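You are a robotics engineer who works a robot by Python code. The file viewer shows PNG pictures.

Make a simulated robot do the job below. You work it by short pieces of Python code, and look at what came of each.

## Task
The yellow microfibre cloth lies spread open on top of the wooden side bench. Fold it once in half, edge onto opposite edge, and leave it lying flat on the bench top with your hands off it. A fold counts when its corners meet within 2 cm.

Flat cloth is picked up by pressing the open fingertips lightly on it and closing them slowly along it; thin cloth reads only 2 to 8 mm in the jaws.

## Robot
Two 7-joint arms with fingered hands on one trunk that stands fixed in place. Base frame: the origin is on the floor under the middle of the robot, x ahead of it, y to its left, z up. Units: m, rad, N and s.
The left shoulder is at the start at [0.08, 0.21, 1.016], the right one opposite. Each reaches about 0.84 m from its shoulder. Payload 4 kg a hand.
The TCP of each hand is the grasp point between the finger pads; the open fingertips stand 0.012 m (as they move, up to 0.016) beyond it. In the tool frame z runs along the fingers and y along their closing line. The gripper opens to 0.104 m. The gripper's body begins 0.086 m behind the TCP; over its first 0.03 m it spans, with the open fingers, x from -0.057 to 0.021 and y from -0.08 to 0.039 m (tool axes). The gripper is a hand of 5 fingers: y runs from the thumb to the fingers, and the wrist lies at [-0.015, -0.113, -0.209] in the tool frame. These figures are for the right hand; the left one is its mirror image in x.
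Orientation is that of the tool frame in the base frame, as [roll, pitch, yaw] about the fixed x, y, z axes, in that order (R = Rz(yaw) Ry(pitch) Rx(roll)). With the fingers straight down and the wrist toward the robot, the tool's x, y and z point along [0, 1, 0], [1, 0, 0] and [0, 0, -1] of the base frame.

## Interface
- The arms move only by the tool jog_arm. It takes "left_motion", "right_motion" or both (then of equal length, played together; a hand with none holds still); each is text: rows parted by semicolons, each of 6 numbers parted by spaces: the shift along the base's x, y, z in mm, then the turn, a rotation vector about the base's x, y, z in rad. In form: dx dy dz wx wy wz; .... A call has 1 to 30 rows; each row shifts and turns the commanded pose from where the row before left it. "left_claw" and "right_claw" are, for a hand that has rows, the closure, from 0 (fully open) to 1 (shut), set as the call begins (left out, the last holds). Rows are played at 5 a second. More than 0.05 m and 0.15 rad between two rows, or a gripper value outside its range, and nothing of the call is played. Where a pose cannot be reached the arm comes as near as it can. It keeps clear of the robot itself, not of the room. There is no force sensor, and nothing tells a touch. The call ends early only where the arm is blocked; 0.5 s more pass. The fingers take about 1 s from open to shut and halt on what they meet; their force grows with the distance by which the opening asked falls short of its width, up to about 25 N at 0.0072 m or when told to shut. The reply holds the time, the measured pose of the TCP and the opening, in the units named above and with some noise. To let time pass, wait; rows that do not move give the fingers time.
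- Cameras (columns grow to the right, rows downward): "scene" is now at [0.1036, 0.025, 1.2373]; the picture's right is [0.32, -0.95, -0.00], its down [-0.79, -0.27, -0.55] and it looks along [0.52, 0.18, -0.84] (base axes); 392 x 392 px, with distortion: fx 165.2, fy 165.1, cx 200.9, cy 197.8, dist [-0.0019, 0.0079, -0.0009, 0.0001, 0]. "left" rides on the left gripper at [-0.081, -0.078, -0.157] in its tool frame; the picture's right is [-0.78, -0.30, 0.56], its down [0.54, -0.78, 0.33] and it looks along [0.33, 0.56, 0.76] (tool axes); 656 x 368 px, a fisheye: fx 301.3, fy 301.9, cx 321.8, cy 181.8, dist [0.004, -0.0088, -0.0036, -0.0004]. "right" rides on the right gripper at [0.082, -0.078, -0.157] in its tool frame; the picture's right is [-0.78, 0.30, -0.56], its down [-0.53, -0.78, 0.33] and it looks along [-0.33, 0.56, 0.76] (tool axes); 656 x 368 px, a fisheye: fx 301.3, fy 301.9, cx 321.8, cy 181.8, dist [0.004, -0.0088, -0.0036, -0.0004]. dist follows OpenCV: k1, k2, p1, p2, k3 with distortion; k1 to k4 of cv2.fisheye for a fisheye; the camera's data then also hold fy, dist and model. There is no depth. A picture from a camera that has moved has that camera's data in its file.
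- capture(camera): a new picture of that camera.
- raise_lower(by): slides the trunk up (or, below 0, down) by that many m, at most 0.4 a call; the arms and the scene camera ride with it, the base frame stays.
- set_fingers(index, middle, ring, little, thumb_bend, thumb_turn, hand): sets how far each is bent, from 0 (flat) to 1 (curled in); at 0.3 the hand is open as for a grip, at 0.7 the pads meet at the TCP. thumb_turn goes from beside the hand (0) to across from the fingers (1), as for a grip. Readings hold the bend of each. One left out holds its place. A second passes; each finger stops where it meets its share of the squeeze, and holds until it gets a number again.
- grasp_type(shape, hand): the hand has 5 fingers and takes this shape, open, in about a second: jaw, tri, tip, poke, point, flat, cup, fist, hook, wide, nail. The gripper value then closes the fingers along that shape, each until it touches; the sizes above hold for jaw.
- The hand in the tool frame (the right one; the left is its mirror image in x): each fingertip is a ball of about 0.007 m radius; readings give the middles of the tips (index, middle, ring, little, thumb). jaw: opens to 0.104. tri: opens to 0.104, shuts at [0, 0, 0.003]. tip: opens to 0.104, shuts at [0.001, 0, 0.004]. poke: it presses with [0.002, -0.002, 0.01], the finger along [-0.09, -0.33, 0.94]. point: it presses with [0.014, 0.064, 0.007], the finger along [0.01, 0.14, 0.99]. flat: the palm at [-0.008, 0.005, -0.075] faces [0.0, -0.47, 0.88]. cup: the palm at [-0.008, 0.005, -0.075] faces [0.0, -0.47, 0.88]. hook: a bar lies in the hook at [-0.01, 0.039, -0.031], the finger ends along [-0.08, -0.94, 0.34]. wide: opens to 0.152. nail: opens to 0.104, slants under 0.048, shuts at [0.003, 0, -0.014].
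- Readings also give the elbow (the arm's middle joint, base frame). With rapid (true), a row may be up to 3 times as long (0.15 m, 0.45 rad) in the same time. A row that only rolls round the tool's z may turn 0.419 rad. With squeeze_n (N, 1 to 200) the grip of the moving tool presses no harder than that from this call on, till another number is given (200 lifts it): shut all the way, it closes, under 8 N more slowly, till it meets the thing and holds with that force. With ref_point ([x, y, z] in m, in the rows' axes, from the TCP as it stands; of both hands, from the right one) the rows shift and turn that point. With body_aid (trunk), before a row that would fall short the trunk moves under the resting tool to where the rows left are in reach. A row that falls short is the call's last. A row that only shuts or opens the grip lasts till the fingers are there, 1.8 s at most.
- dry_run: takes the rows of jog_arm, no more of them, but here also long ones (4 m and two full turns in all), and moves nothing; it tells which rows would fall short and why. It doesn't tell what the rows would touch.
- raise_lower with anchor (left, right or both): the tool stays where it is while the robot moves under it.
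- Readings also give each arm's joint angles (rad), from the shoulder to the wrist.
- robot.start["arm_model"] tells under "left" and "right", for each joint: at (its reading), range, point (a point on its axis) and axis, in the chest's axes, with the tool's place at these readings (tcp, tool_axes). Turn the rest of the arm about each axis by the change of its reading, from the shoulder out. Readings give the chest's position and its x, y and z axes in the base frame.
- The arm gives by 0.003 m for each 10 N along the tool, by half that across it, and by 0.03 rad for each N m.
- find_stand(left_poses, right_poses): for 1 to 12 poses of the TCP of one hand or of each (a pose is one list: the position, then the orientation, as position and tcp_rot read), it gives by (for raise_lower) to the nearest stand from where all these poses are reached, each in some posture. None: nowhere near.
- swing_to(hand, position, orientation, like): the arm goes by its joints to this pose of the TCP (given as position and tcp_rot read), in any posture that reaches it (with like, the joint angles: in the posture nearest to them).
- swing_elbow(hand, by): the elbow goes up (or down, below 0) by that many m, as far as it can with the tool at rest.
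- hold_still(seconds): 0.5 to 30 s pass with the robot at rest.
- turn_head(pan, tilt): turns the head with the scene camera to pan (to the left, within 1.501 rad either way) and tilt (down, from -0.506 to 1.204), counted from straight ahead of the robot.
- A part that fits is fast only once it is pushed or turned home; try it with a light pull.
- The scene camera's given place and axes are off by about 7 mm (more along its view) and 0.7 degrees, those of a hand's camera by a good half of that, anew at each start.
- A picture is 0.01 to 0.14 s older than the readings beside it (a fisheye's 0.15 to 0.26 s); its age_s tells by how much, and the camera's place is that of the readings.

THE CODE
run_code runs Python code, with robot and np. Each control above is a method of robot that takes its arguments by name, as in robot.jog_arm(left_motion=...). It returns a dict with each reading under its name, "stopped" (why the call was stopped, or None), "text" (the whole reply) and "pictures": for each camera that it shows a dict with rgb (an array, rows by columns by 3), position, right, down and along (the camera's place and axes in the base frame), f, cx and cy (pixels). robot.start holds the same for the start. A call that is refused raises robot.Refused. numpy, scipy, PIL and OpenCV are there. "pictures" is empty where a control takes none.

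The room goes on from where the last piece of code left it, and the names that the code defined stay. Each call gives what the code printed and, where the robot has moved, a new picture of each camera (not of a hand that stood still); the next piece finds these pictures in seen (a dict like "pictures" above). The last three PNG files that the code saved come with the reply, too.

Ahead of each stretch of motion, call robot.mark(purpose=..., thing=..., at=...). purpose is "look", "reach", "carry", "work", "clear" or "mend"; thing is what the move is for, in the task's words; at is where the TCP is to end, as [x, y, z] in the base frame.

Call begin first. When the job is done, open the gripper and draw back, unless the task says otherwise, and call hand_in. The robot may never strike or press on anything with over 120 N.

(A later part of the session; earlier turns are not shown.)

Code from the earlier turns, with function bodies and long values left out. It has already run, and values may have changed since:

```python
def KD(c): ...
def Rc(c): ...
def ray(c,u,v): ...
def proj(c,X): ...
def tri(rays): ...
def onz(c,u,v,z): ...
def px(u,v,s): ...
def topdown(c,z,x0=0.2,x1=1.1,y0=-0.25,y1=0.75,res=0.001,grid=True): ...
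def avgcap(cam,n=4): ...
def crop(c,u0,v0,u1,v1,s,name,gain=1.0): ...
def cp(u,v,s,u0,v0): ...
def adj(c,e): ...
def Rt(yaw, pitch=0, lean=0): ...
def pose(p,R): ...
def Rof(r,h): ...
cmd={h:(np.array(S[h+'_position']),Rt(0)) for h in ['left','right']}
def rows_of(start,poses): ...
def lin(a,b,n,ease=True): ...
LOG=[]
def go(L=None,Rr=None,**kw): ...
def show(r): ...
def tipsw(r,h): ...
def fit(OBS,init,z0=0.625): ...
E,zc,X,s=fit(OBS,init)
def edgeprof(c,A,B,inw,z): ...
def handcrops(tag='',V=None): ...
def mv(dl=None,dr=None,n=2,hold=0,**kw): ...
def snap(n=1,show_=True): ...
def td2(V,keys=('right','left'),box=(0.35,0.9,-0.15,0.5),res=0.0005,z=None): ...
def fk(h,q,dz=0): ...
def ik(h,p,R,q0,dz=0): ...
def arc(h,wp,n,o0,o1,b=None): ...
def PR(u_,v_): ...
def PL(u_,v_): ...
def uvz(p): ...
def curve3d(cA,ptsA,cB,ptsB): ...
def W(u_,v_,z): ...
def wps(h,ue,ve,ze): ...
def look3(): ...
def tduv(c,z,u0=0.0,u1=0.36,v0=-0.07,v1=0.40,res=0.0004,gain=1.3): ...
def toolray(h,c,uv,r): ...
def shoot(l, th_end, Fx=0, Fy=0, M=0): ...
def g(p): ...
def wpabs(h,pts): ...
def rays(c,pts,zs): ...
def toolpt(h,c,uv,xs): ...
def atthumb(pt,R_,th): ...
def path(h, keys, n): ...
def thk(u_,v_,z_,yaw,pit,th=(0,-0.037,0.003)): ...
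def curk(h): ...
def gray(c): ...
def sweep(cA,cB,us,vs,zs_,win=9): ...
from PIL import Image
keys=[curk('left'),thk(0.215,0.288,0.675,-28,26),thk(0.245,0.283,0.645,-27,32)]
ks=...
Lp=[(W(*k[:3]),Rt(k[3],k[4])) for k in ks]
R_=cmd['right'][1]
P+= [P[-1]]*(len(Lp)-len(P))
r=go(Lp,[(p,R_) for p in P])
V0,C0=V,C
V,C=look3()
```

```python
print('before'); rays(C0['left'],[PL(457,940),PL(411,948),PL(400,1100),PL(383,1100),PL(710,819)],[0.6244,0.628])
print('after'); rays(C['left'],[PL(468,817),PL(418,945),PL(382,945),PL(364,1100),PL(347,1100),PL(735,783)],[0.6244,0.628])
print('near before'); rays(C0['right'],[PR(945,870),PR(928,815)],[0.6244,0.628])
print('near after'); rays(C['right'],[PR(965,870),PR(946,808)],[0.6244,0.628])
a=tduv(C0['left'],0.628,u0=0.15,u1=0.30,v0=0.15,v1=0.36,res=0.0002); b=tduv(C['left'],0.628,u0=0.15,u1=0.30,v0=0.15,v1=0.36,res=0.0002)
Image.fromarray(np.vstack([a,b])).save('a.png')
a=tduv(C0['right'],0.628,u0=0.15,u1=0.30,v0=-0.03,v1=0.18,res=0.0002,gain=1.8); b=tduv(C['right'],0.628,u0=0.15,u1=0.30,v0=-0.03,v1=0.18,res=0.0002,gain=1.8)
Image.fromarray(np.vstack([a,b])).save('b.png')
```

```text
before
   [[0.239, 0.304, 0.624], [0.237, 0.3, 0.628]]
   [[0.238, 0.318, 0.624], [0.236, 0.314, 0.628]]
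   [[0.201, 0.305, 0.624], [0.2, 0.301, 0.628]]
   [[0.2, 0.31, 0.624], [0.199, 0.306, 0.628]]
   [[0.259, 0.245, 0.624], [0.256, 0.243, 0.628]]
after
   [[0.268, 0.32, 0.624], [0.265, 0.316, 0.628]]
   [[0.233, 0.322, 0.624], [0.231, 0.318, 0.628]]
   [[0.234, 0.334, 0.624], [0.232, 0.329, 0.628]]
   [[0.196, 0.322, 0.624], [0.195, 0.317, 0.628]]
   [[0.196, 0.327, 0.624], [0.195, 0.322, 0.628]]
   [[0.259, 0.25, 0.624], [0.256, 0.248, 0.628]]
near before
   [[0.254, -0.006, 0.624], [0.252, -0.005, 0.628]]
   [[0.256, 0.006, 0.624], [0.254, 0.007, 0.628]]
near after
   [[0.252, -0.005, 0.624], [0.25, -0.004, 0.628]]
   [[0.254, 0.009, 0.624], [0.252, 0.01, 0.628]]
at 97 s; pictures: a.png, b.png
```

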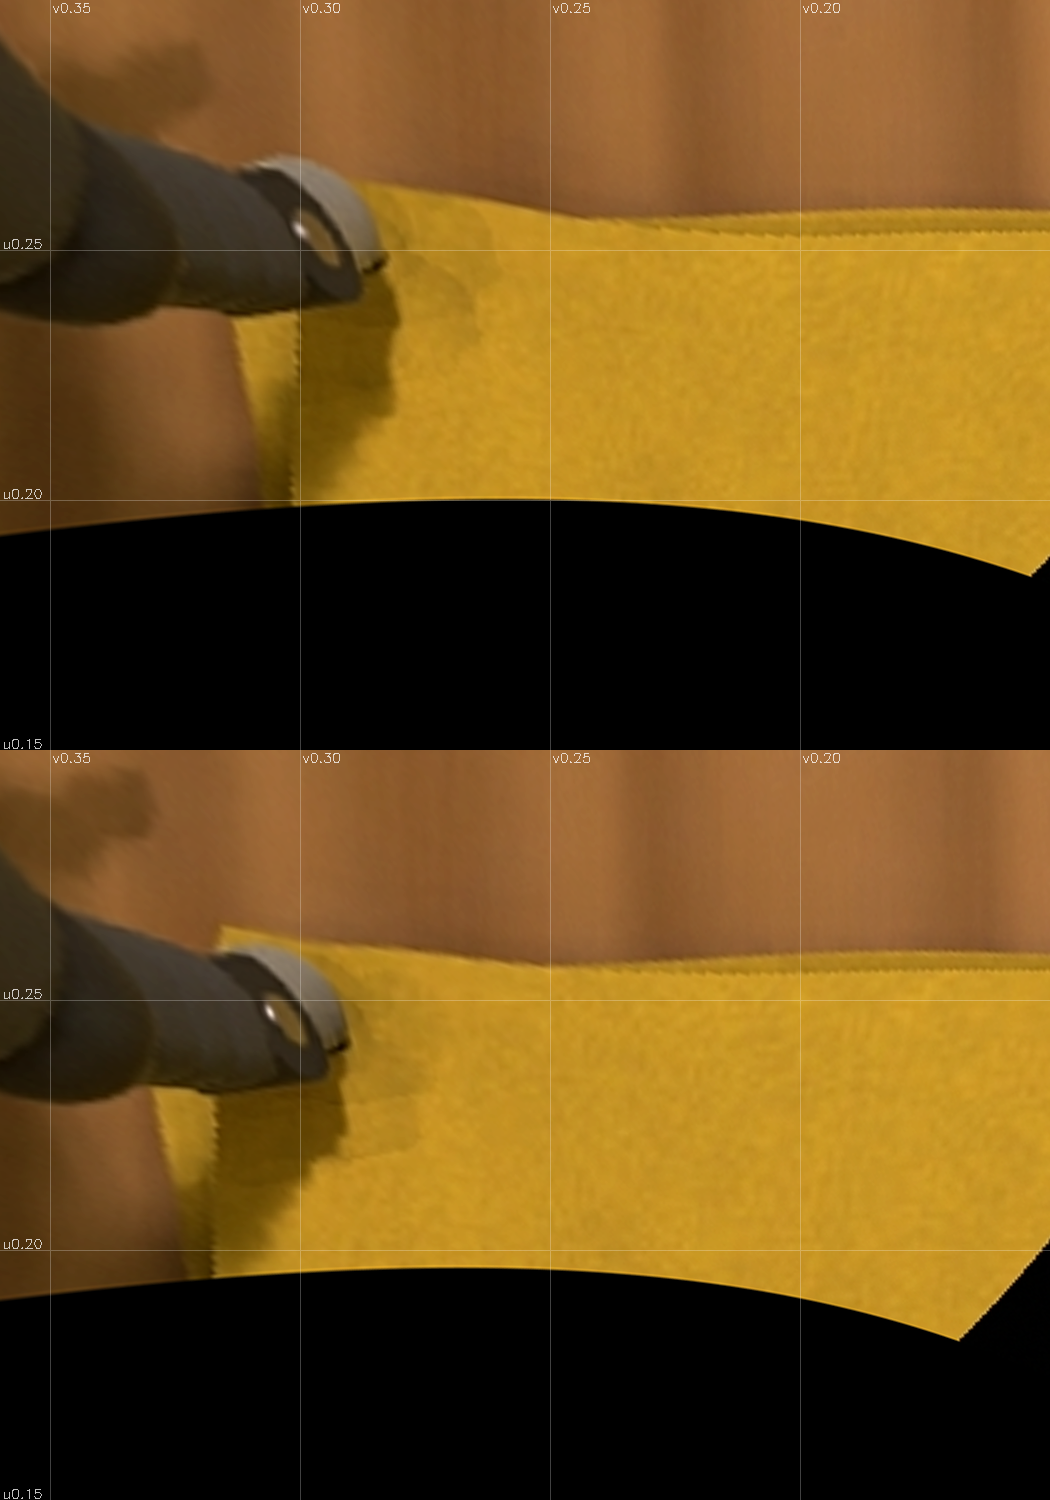

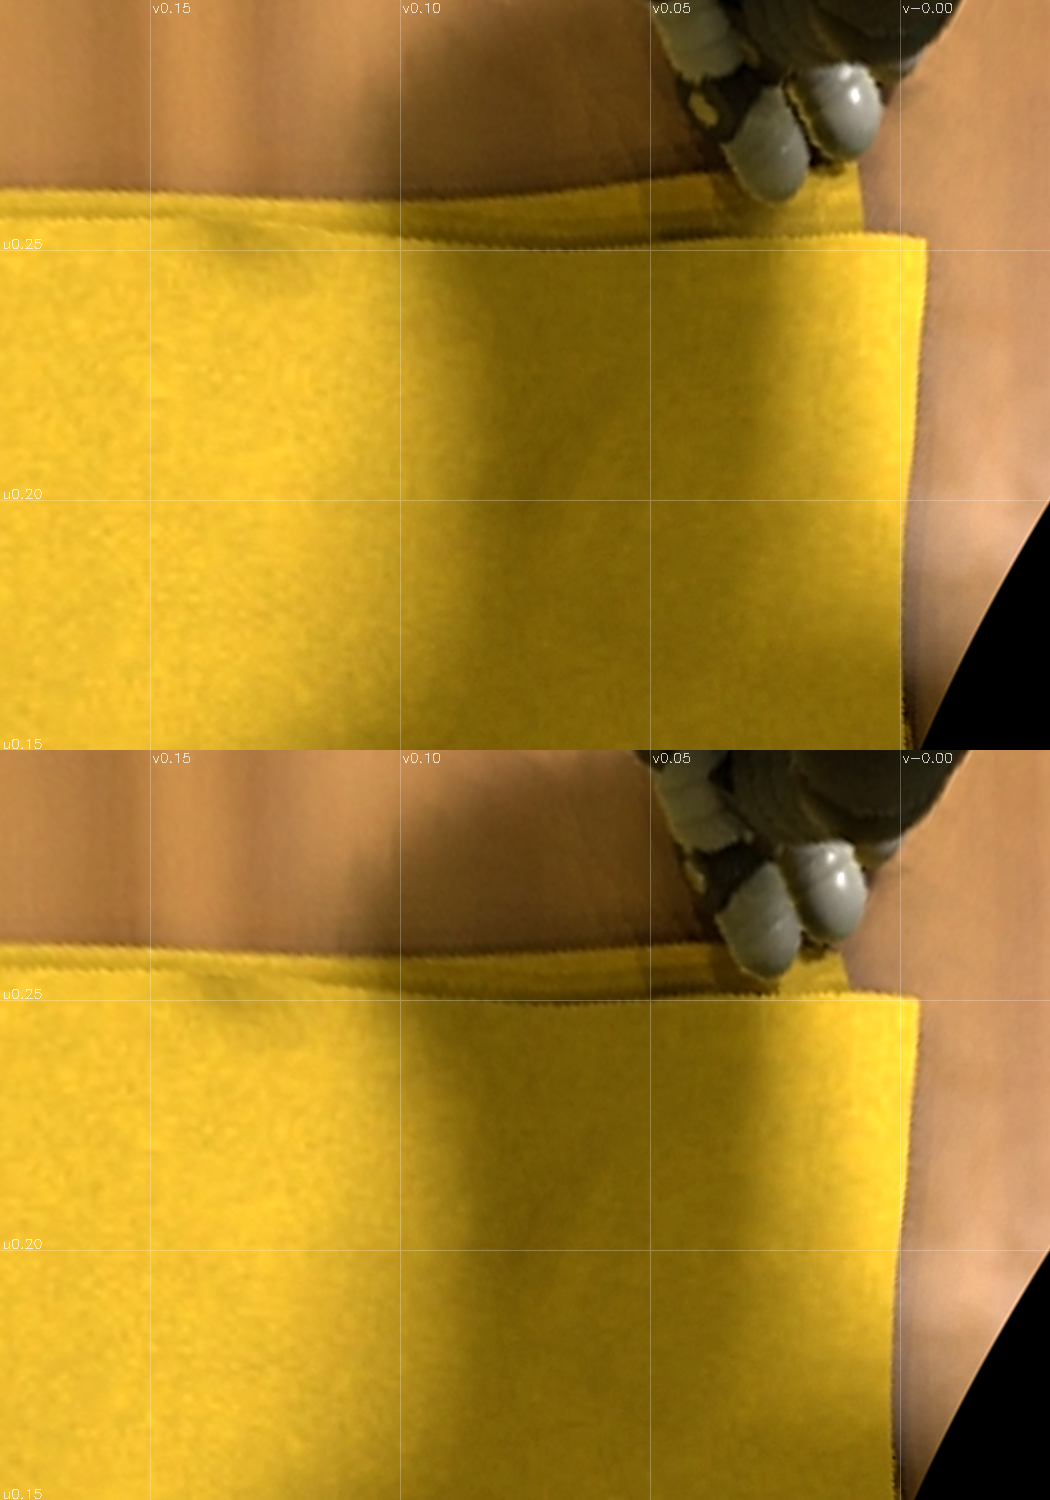

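```python
import time; time.sleep(0.6)
V,C=look3()
a=tduv(C['left'],0.628,u0=0.15,u1=0.30,v0=0.15,v1=0.36,res=0.0002)
b=tduv(C['right'],0.628,u0=0.15,u1=0.30,v0=-0.03,v1=0.18,res=0.0002,gain=1.8)
Image.fromarray(np.vstack([a,b])).save('a.png')
```

```text
at 97 s; pictures: b.png, c.png, a.png
```

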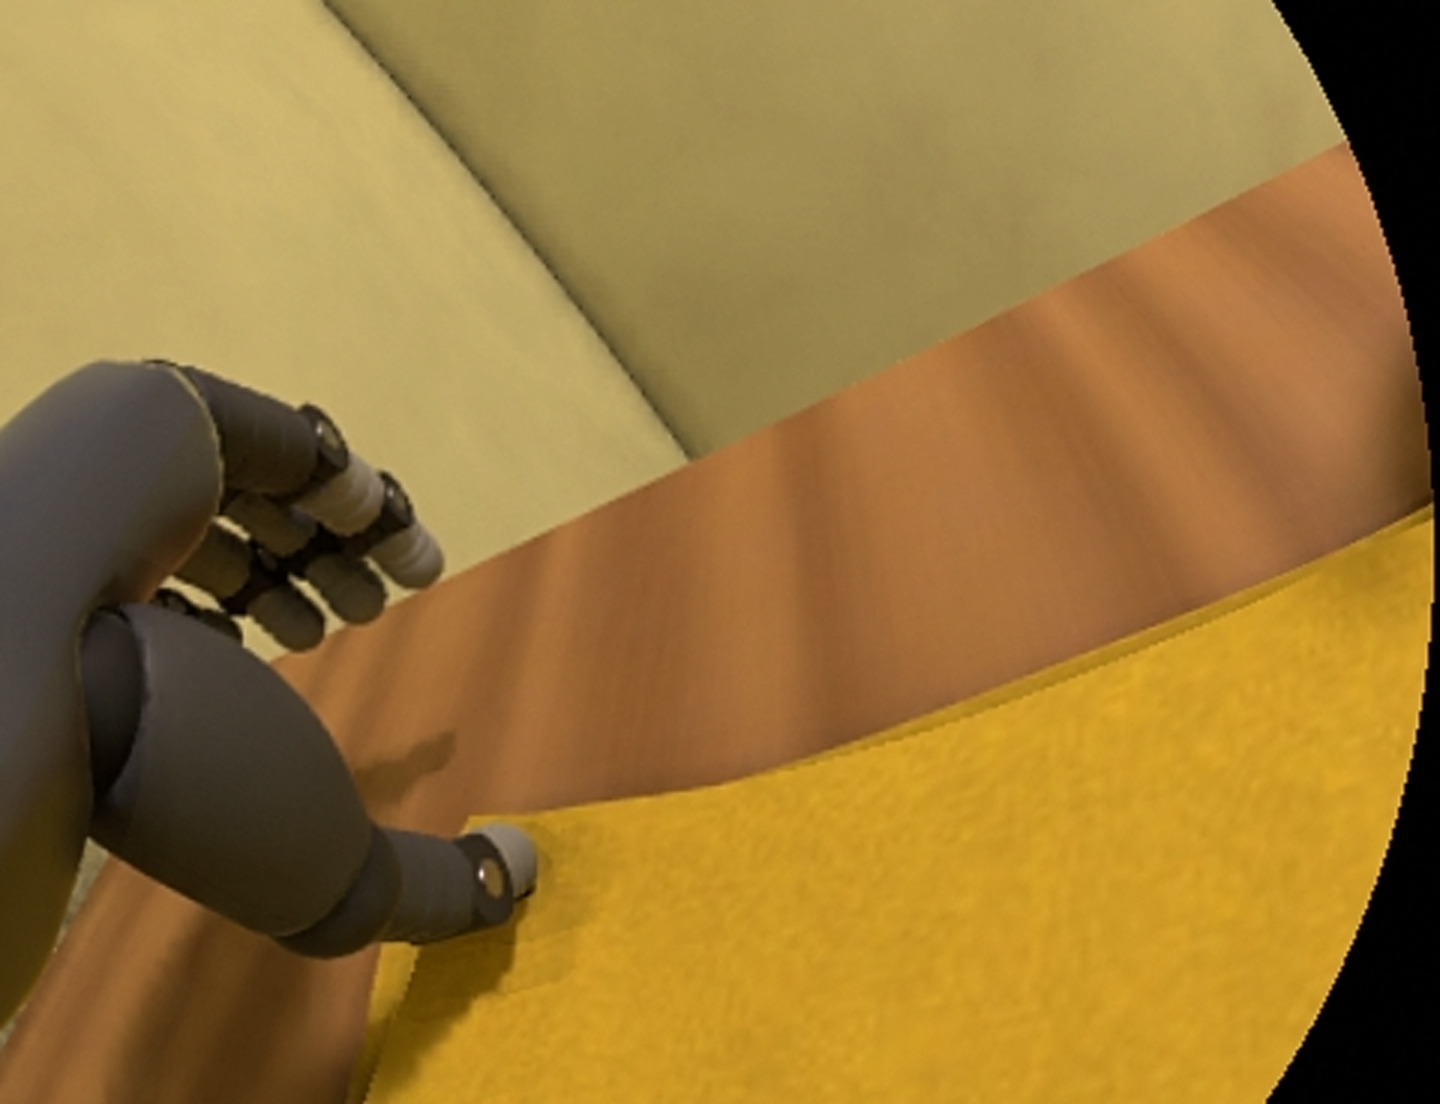

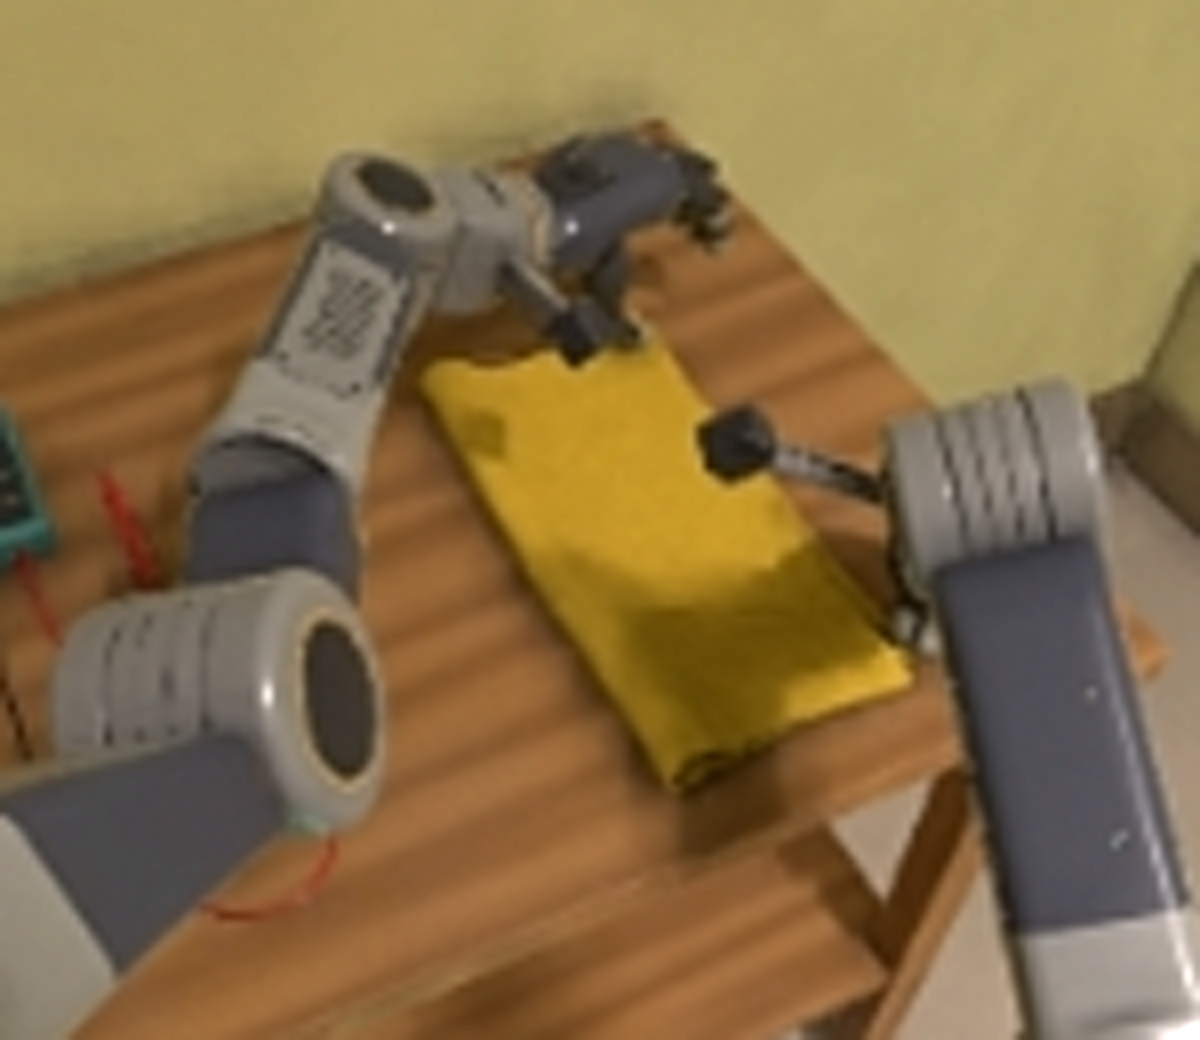

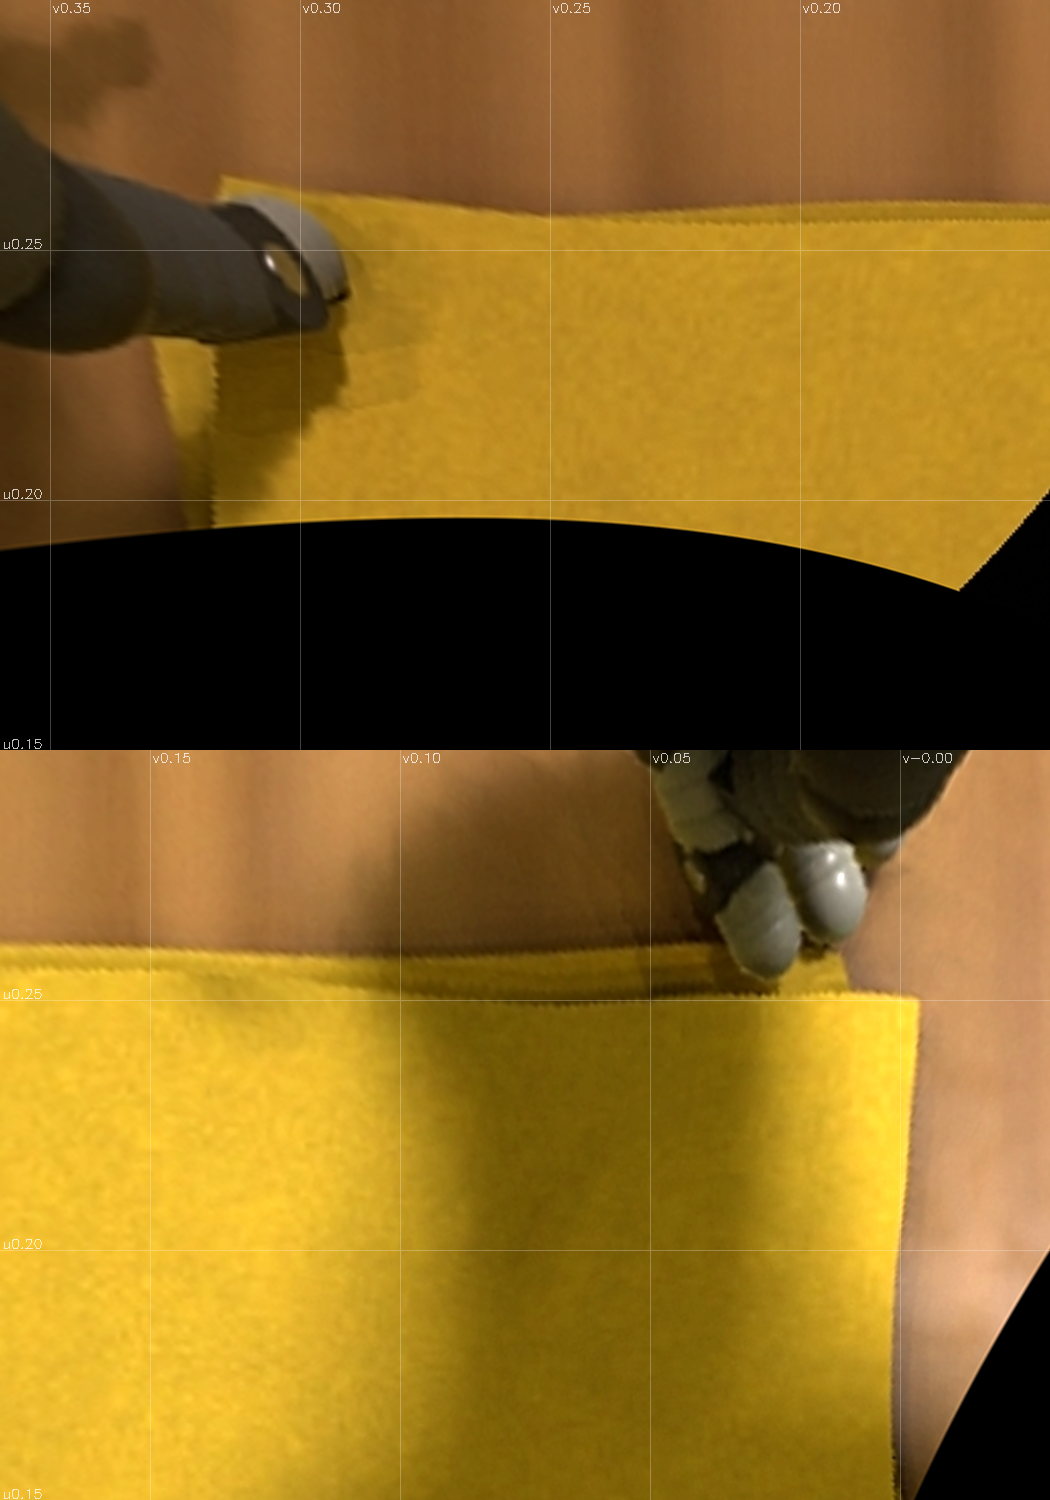

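```python
print(E)
for VV,rr in ((V0,LOG[-2]),(V,LOG[-1])):
    c=VV['left']; R=Rof(rr,'left'); p=np.array(rr['left_position'])
    print(uvz(np.array(c['position'])).round(4),(R.T@(np.array(c['position'])-p)).round(4),(R.T@np.array(c['along'])).round(4),(R.T@np.array(c['right'])).round(4),c.get('age_s'))
a=tduv(C0['left'],0.621,u0=0.25,u1=0.42,v0=0.0,v1=0.45,res=0.0004,gain=1.6); b=tduv(C['left'],0.621,u0=0.25,u1=0.42,v0=0.0,v1=0.45,res=0.0004,gain=1.6); c_=tduv(C['right'],0.621,u0=0.25,u1=0.42,v0=0.0,v1=0.45,res=0.0004,gain=1.6)
Image.fromarray(np.vstack([a,b,c_])).save('a.png')
```

```text
{'scene': array([ 0.003 , -0.0057,  0.0084, -0.002 ,  0.0016, -0.0016]), 'left': array([ 0.004 ,  0.0035,  0.0026, -0.002 ,  0.0012, -0.0011]), 'right': array([ 0.0004, -0.0006, -0.0019, -0.0034,  0.    , -0.0026])}
[0.1568 0.1675 0.7576] [-0.0825 -0.08   -0.1559] [0.337  0.5547 0.7608] [-0.776  -0.294   0.5581] 0.223
[0.1551 0.1815 0.7512] [-0.0803 -0.0781 -0.1587] [0.3356 0.5551 0.761 ] [-0.7768 -0.294   0.557 ] 0.221
at 97 s; pictures: a.png
```

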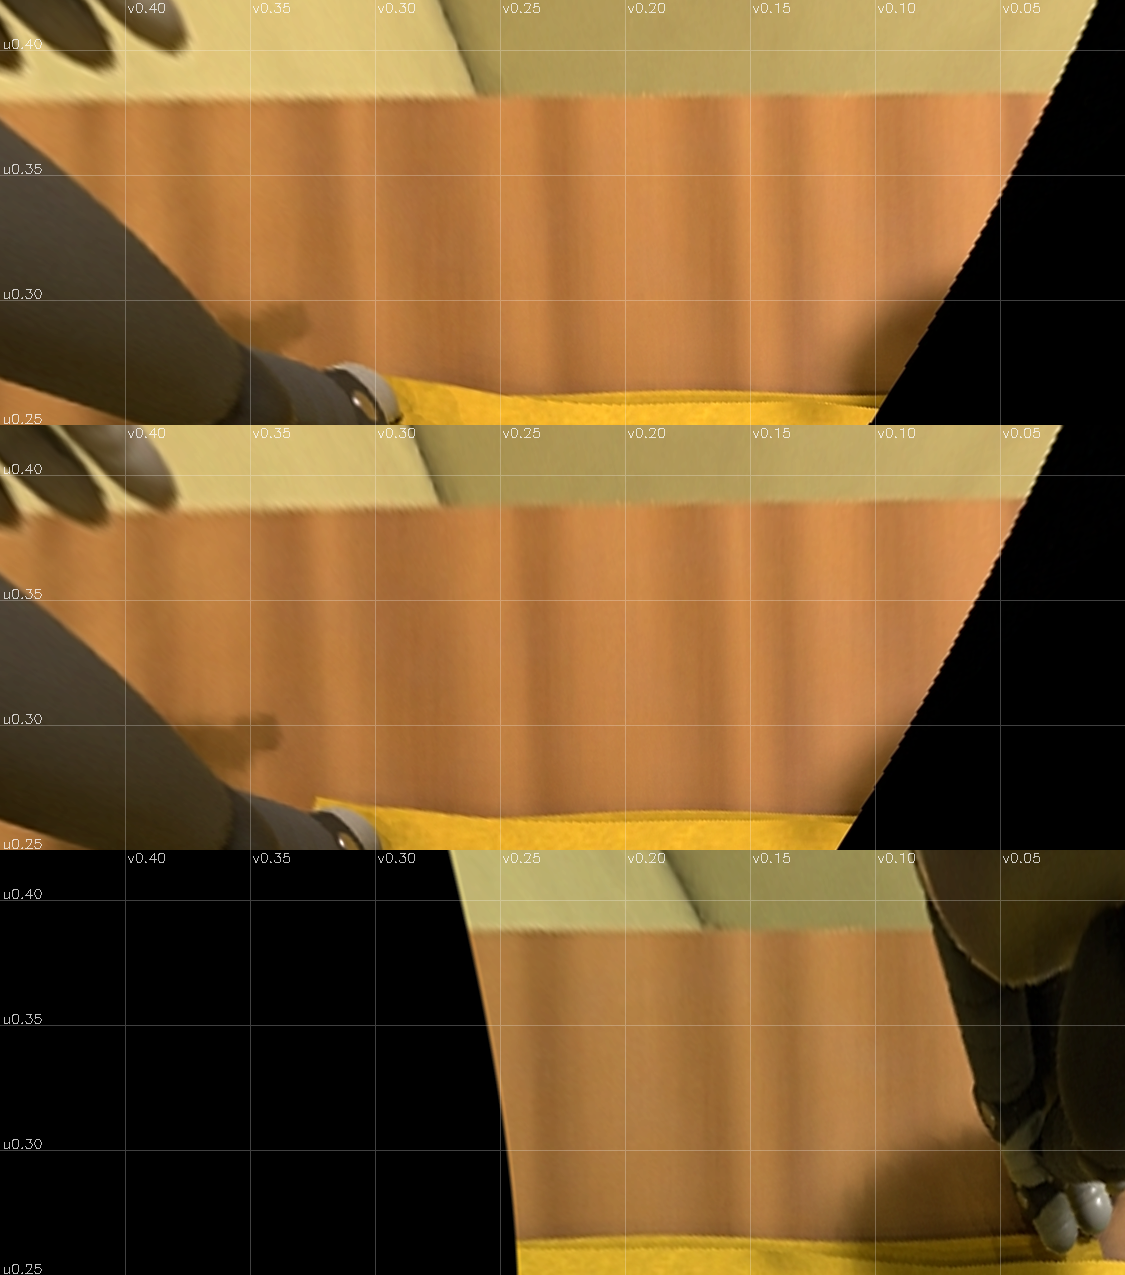

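```python
robot.mark(purpose='mend',thing='yellow microfibre cloth',at=W(0.271,0.314,0.657).tolist())
ks=[thk(0.244-0.0003*i,0.295+0.0025*i,0.6342,-27,32) for i in range(1,5)]
Lp=[(W(*k[:3]),Rt(k[3],k[4])) for k in ks]
r=go(Lp,None)
print([uvz(p).round(4).tolist() for p in tipsw(r,'right')])
print([uvz(p).round(4).tolist() for p in tipsw(r,'left')])
V0,C0=V,C
V,C=look3()
def cmp2():
    a=np.vstack([tduv(c['left'],0.628,u0=0.18,u1=0.29,v0=0.20,v1=0.36,res=0.0002) for c in (C0,C)])
    b=np.vstack([tduv(c['right'],0.628,u0=0.18,u1=0.29,v0=-0.03,v1=0.13,res=0.0002,gain=1.8) for c in (C0,C)])
    Image.fromarray(np.hstack([a,b])).save('c.png')
cmp2()
```

```text
t 97.8 stopped None chest [0.0034, 0.0015, 0.9576]
left [0.8101 0.2009 0.6578] err [-0.0334 -1.9908  1.4488] rot err [-0.0014 -0.0005 -0.0006] w 0.0575 elbow [0.3419, 0.2357, 0.8135] q [0.126, 1.124, 0.354, 0.283, 0.892, -0.693, -1.412]
   tips tool [[-0.0062, 0.0355, 0.0041], [0.0106, 0.0361, 0.0038], [0.0281, 0.0376, 0.0008], [0.0002, -0.0368, 0.0029]] z [0.6732 0.6737 0.6771 0.6358] bend [0.48, 0.48, 0.48, 0.48, 0.48, 1.0]
right [0.6026 0.0013 0.6291] err [-0.1142 -0.0124  2.1   ] rot err [-0.0014 -0.0045  0.0035] w 0.0002 elbow [0.2394, -0.1304, 0.7176] q [-0.457, 0.707, -0.023, 1.211, -0.325, -1.354, 0.541]
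   tips tool [[0.0034, -0.0042, -0.0006], [-0.0103, -0.0071, -0.0016], [-0.0282, -0.0008, -0.0001], [-0.0027, 0.0209, -0.0102]] z [0.6297 0.6307 0.6292 0.6394] bend [0.74, 0.75, 0.72, 0.72, 0.76, 1.0]
[[0.2615, 0.0248, 0.6297], [0.2681, 0.0125, 0.6307], [0.2845, 0.0029, 0.6292], [0.2941, -0.0064, 0.641], [0.2846, 0.0363, 0.6394]]
[[0.3051, 0.3168, 0.6732], [0.3003, 0.3329, 0.6737], [0.2946, 0.3495, 0.6771], [0.2838, 0.3612, 0.6884], [0.2443, 0.3038, 0.6358]]
at 98 s; pictures: scene, left, a.png, b.png, c.png
```

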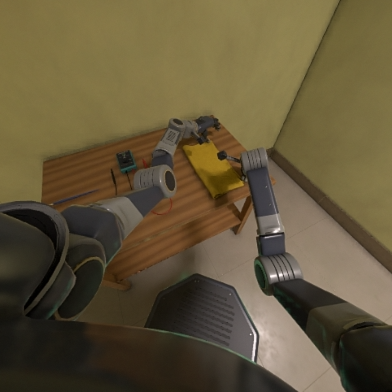

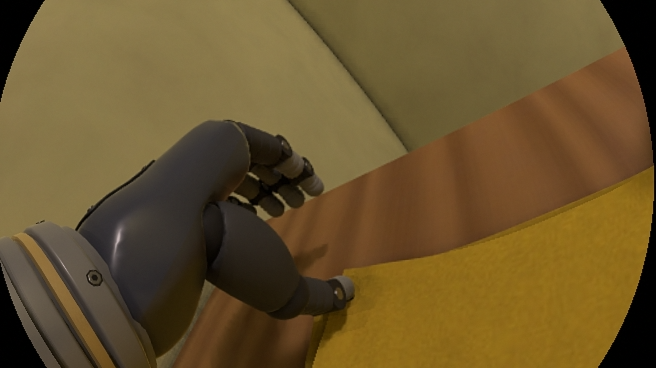

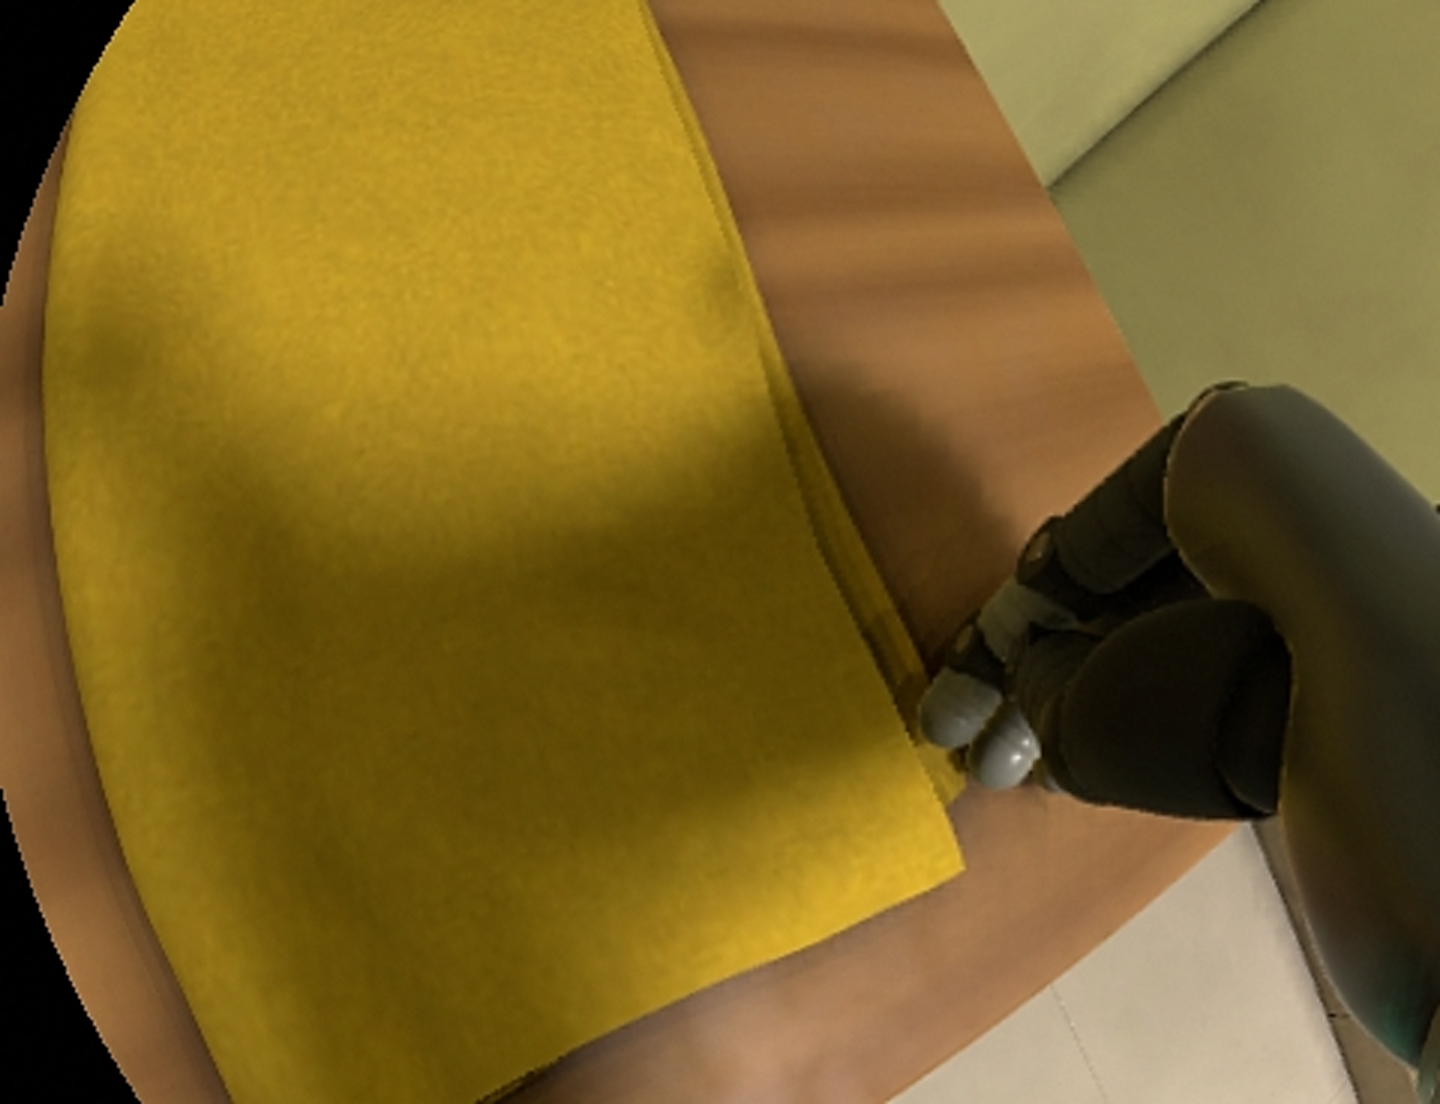

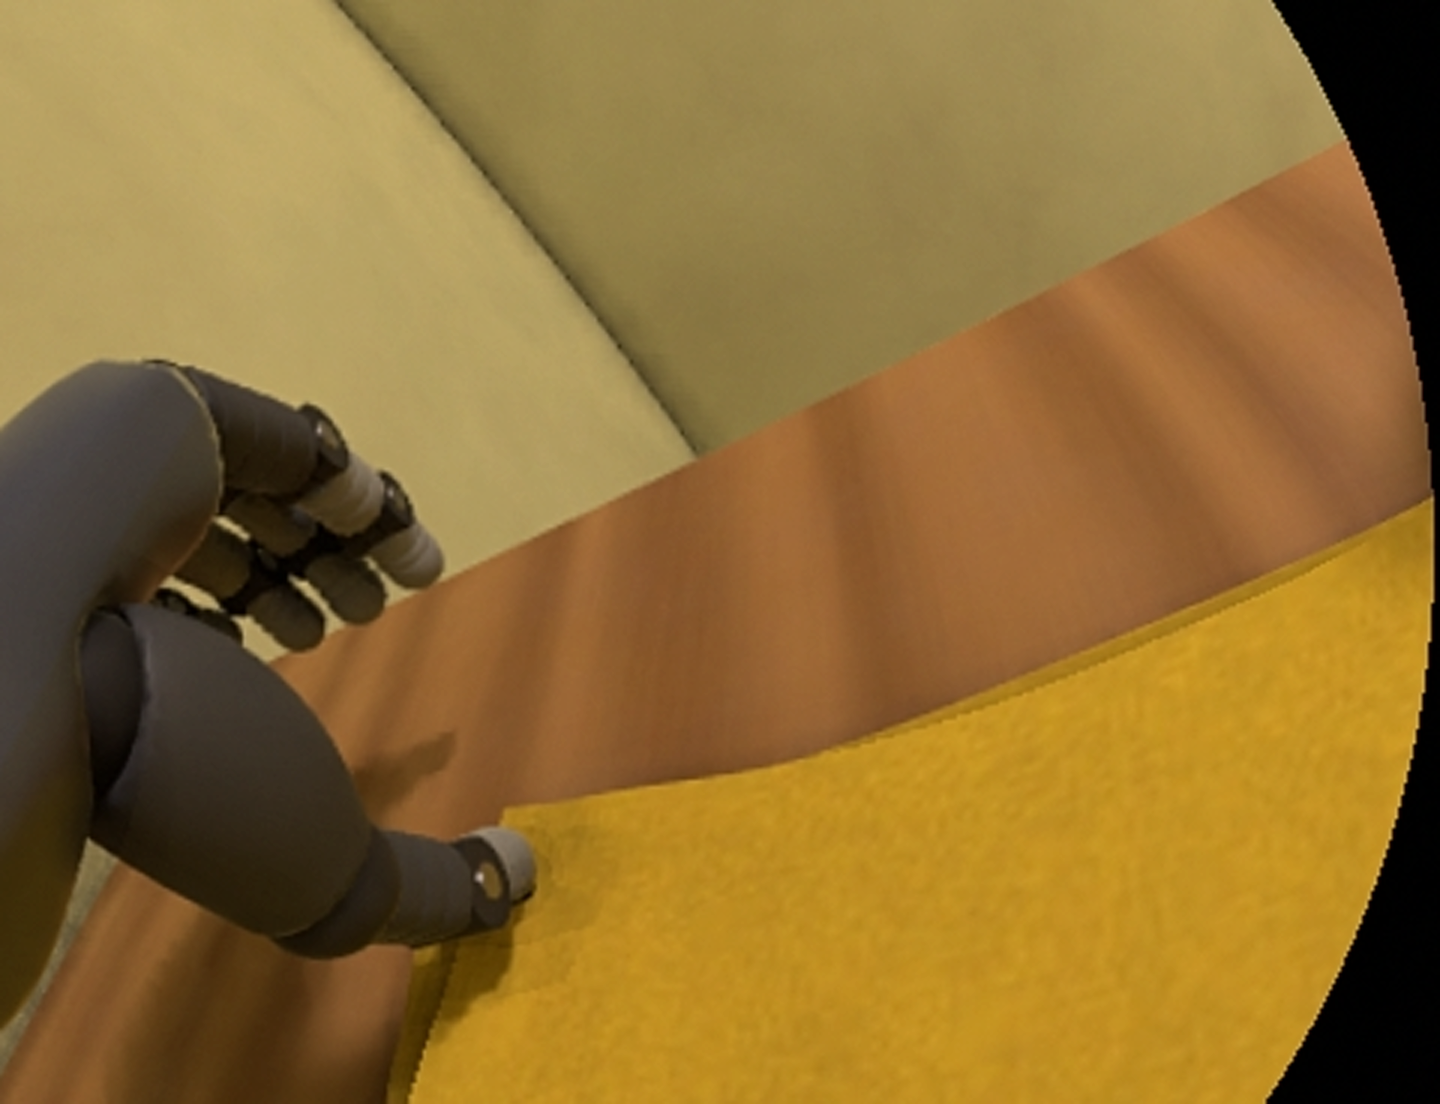

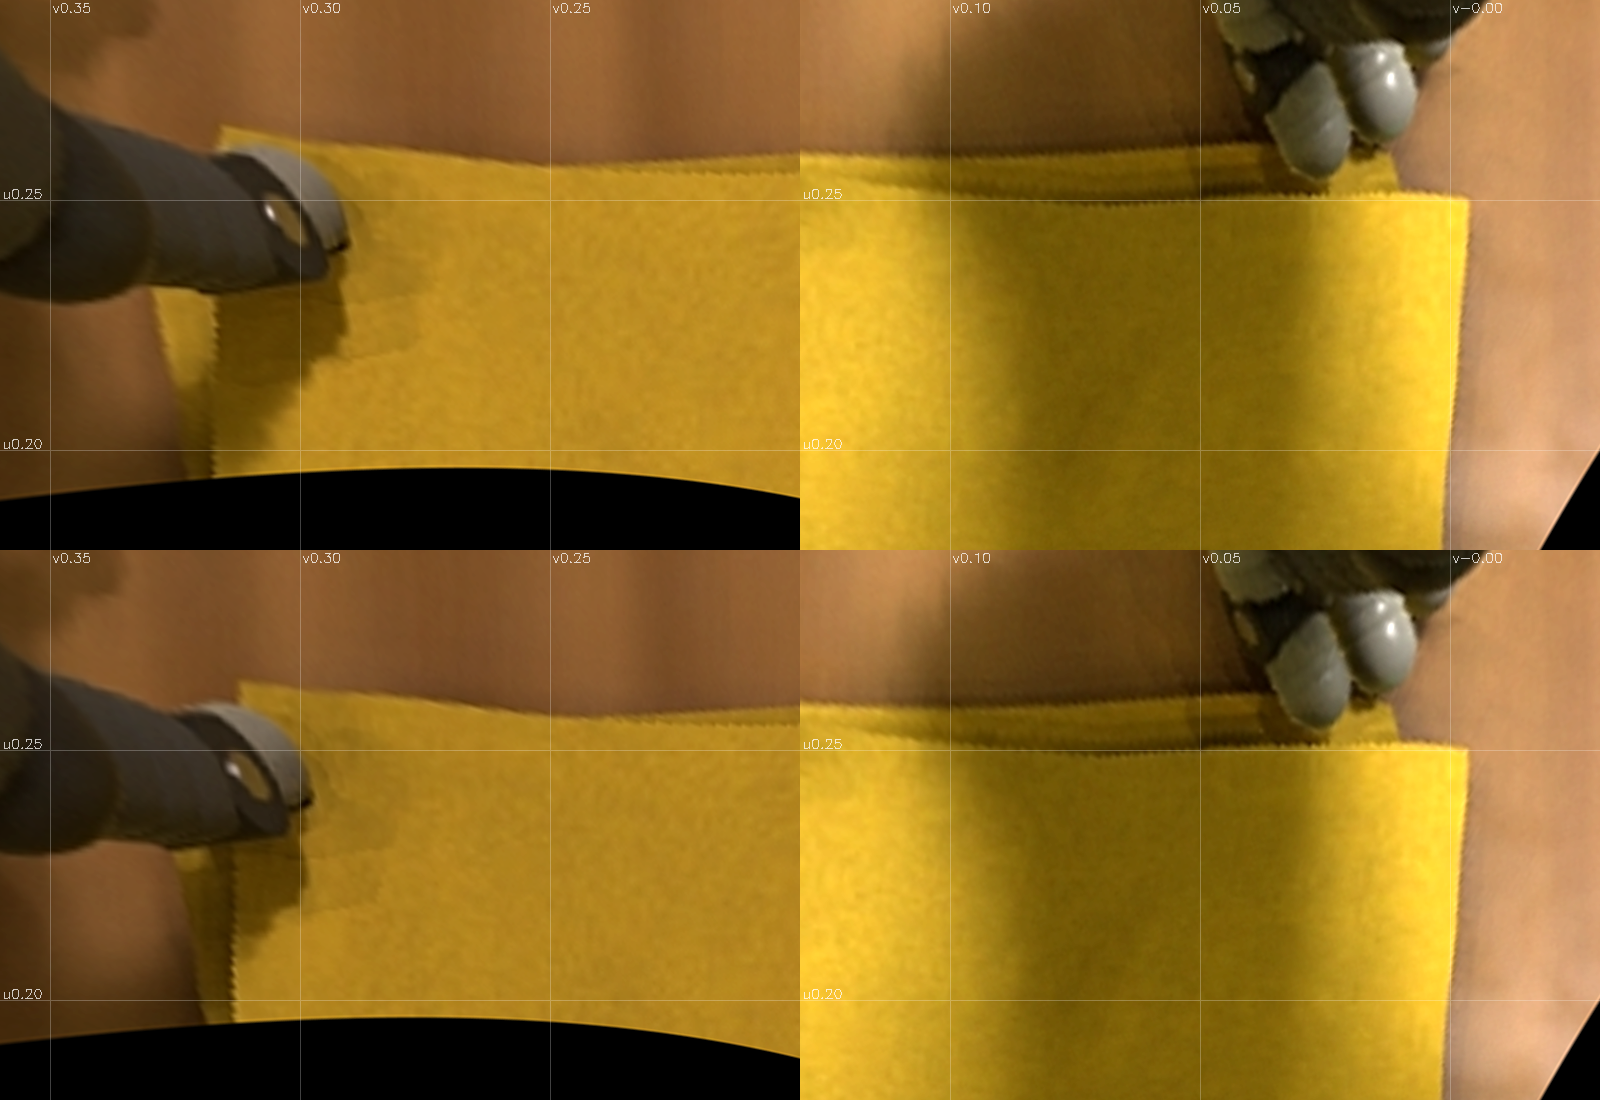

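```python
IX=(-0.014,0.063,0.0)
def ixk(u_,v_,z_,yaw=-33,pit=4): return thk(u_,v_,z_,yaw,pit,th=IX)
k0=curk('left')
keys=[k0,(k0[0]-0.002,k0[1]-0.002,k0[2]+0.014,-27,31),ixk(0.247,0.278,0.672)]
print(np.round(keys,3))
Lp1=path('left',keys,7)
rest=[(W(*k[:3]),Rt(k[3],k[4])) for k in (ixk(0.247,0.278,0.65),ixk(0.247,0.278,0.632),ixk(0.245,0.305,0.632))]
print(robot.dry_run(left_motion=rows_of(cmd['left'],Lp1+rest))['text'])
for p,R in Lp1: print(uvz(p+R@np.array([0,-0.036,0.003])).round(3),uvz(p+R@np.array([0.0106,0.036,0.004])).round(3))
```

```text
[[  0.271   0.314   0.656 -27.     32.   ]
 [  0.269   0.312   0.67  -27.     31.   ]
 [  0.183   0.279   0.668 -33.      4.   ]]
every row is in reach
left fingertips at the last pose, as now bent (base frame): [[0.767, 0.237, 0.628], [0.777, 0.25, 0.628], [0.787, 0.264, 0.631], [0.795, 0.277, 0.644], [0.71, 0.281, 0.624]]
[0.242 0.303 0.649] [0.297 0.333 0.685]
[0.236 0.3   0.65 ] [0.293 0.329 0.684]
[0.225 0.295 0.652] [0.284 0.325 0.682]
[0.208 0.289 0.654] [0.27  0.318 0.679]
[0.187 0.283 0.657] [0.252 0.311 0.675]
[0.166 0.276 0.66 ] [0.233 0.303 0.67 ]
[0.148 0.271 0.662] [0.216 0.297 0.666]
at 98 s; pictures: scene
```

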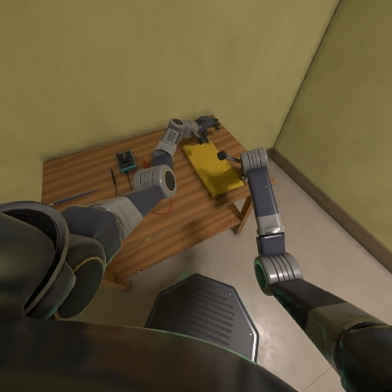

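```python
robot.mark(purpose='mend',thing='yellow microfibre cloth',at=W(0.183,0.279,0.674).tolist())
keys=[k0,(k0[0]-0.002,k0[1]-0.002,k0[2]+0.016,-27,31),ixk(0.247,0.278,0.678)]
Lp1=path('left',keys,7)
r=go(Lp1,None)
r=robot.grasp_type(shape='point',hand='left'); show(r)
print(r['left_fingertips'])
print([uvz(p).round(4).tolist() for p in tipsw(r,'left')])
V,C=look3()
Image.fromarray(tduv(C['left'],0.628,u0=0.05,u1=0.33,res=0.00035)).save('c.png')
```

```text
t 100.2 stopped None chest [0.0034, 0.0016, 0.9576]
left [0.7234 0.2387 0.6736] err [ 1.0125 -1.6226 -0.0053] rot err [-0.0008  0.0043  0.0002] w 0.0577 elbow [0.3356, 0.2542, 0.8105] q [0.178, 1.114, 0.079, 0.623, 0.452, -1.237, -0.845]
   tips tool [[-0.0062, 0.0355, 0.0041], [0.0106, 0.0361, 0.0038], [0.0281, 0.0376, 0.0008], [0.0002, -0.0368, 0.0029]] z [0.6719 0.6722 0.6752 0.6683] bend [0.48, 0.48, 0.48, 0.48, 0.48, 1.0]
right [0.6026 0.0012 0.6291] err [-0.1142 -0.1124  2.1   ] rot err [-0.0024 -0.0044  0.0035] w 0.0002 elbow [0.2394, -0.1304, 0.7176] q [-0.457, 0.707, -0.023, 1.211, -0.325, -1.354, 0.541]
   tips tool [[0.0034, -0.0042, -0.0006], [-0.0103, -0.0071, -0.0016], [-0.0282, -0.0008, -0.0001], [-0.0027, 0.0209, -0.0102]] z [0.6297 0.6307 0.6293 0.6394] bend [0.74, 0.75, 0.72, 0.72, 0.76, 1.0]
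t 101.8 stopped None chest [0.0034, 0.0016, 0.9576]
left [0.7234 0.2387 0.6737] err [ 1.0125 -1.6226  0.0947] rot err [-0.0029  0.001  -0.0008] w 0.0 elbow [0.3356, 0.2542, 0.8105] q [0.178, 1.114, 0.079, 0.625, 0.452, -1.237, -0.845]
   tips tool [[-0.0142, 0.0672, -0.0019], [0.0098, -0.0076, -0.0516], [0.0248, -0.01, -0.0577], [-0.0184, 0.0335, -0.0268]] z [0.6804 0.7246 0.7305 0.7029] bend [0.26, 0.97, 0.97, 0.95, 0.98, 0.59]
right [0.6026 0.0012 0.6291] err [-0.1142 -0.1124  2.1   ] rot err [-0.0024 -0.0044  0.0035] w 0.0002 elbow [0.2394, -0.1304, 0.7176] q [-0.457, 0.707, -0.023, 1.211, -0.325, -1.354, 0.541]
   tips tool [[0.0034, -0.0042, -0.0006], [-0.0103, -0.0071, -0.0016], [-0.0282, -0.0008, -0.0001], [-0.0027, 0.0209, -0.0102]] z [0.6297 0.6307 0.6293 0.6394] bend [0.74, 0.75, 0.72, 0.72, 0.76, 1.0]
[[-0.0142, 0.0672, -0.0019], [0.0098, -0.0076, -0.0516], [0.0248, -0.01, -0.0577], [0.0383, -0.0098, -0.0603], [-0.0184, 0.0335, -0.0268]]
[[0.2529, 0.2782, 0.6804], [0.1714, 0.2856, 0.7246], [0.1656, 0.2997, 0.7305], [0.1628, 0.3129, 0.733], [0.2191, 0.2668, 0.7029]]
at 102 s; pictures: scene, left, a.png, b.png, c.png
```

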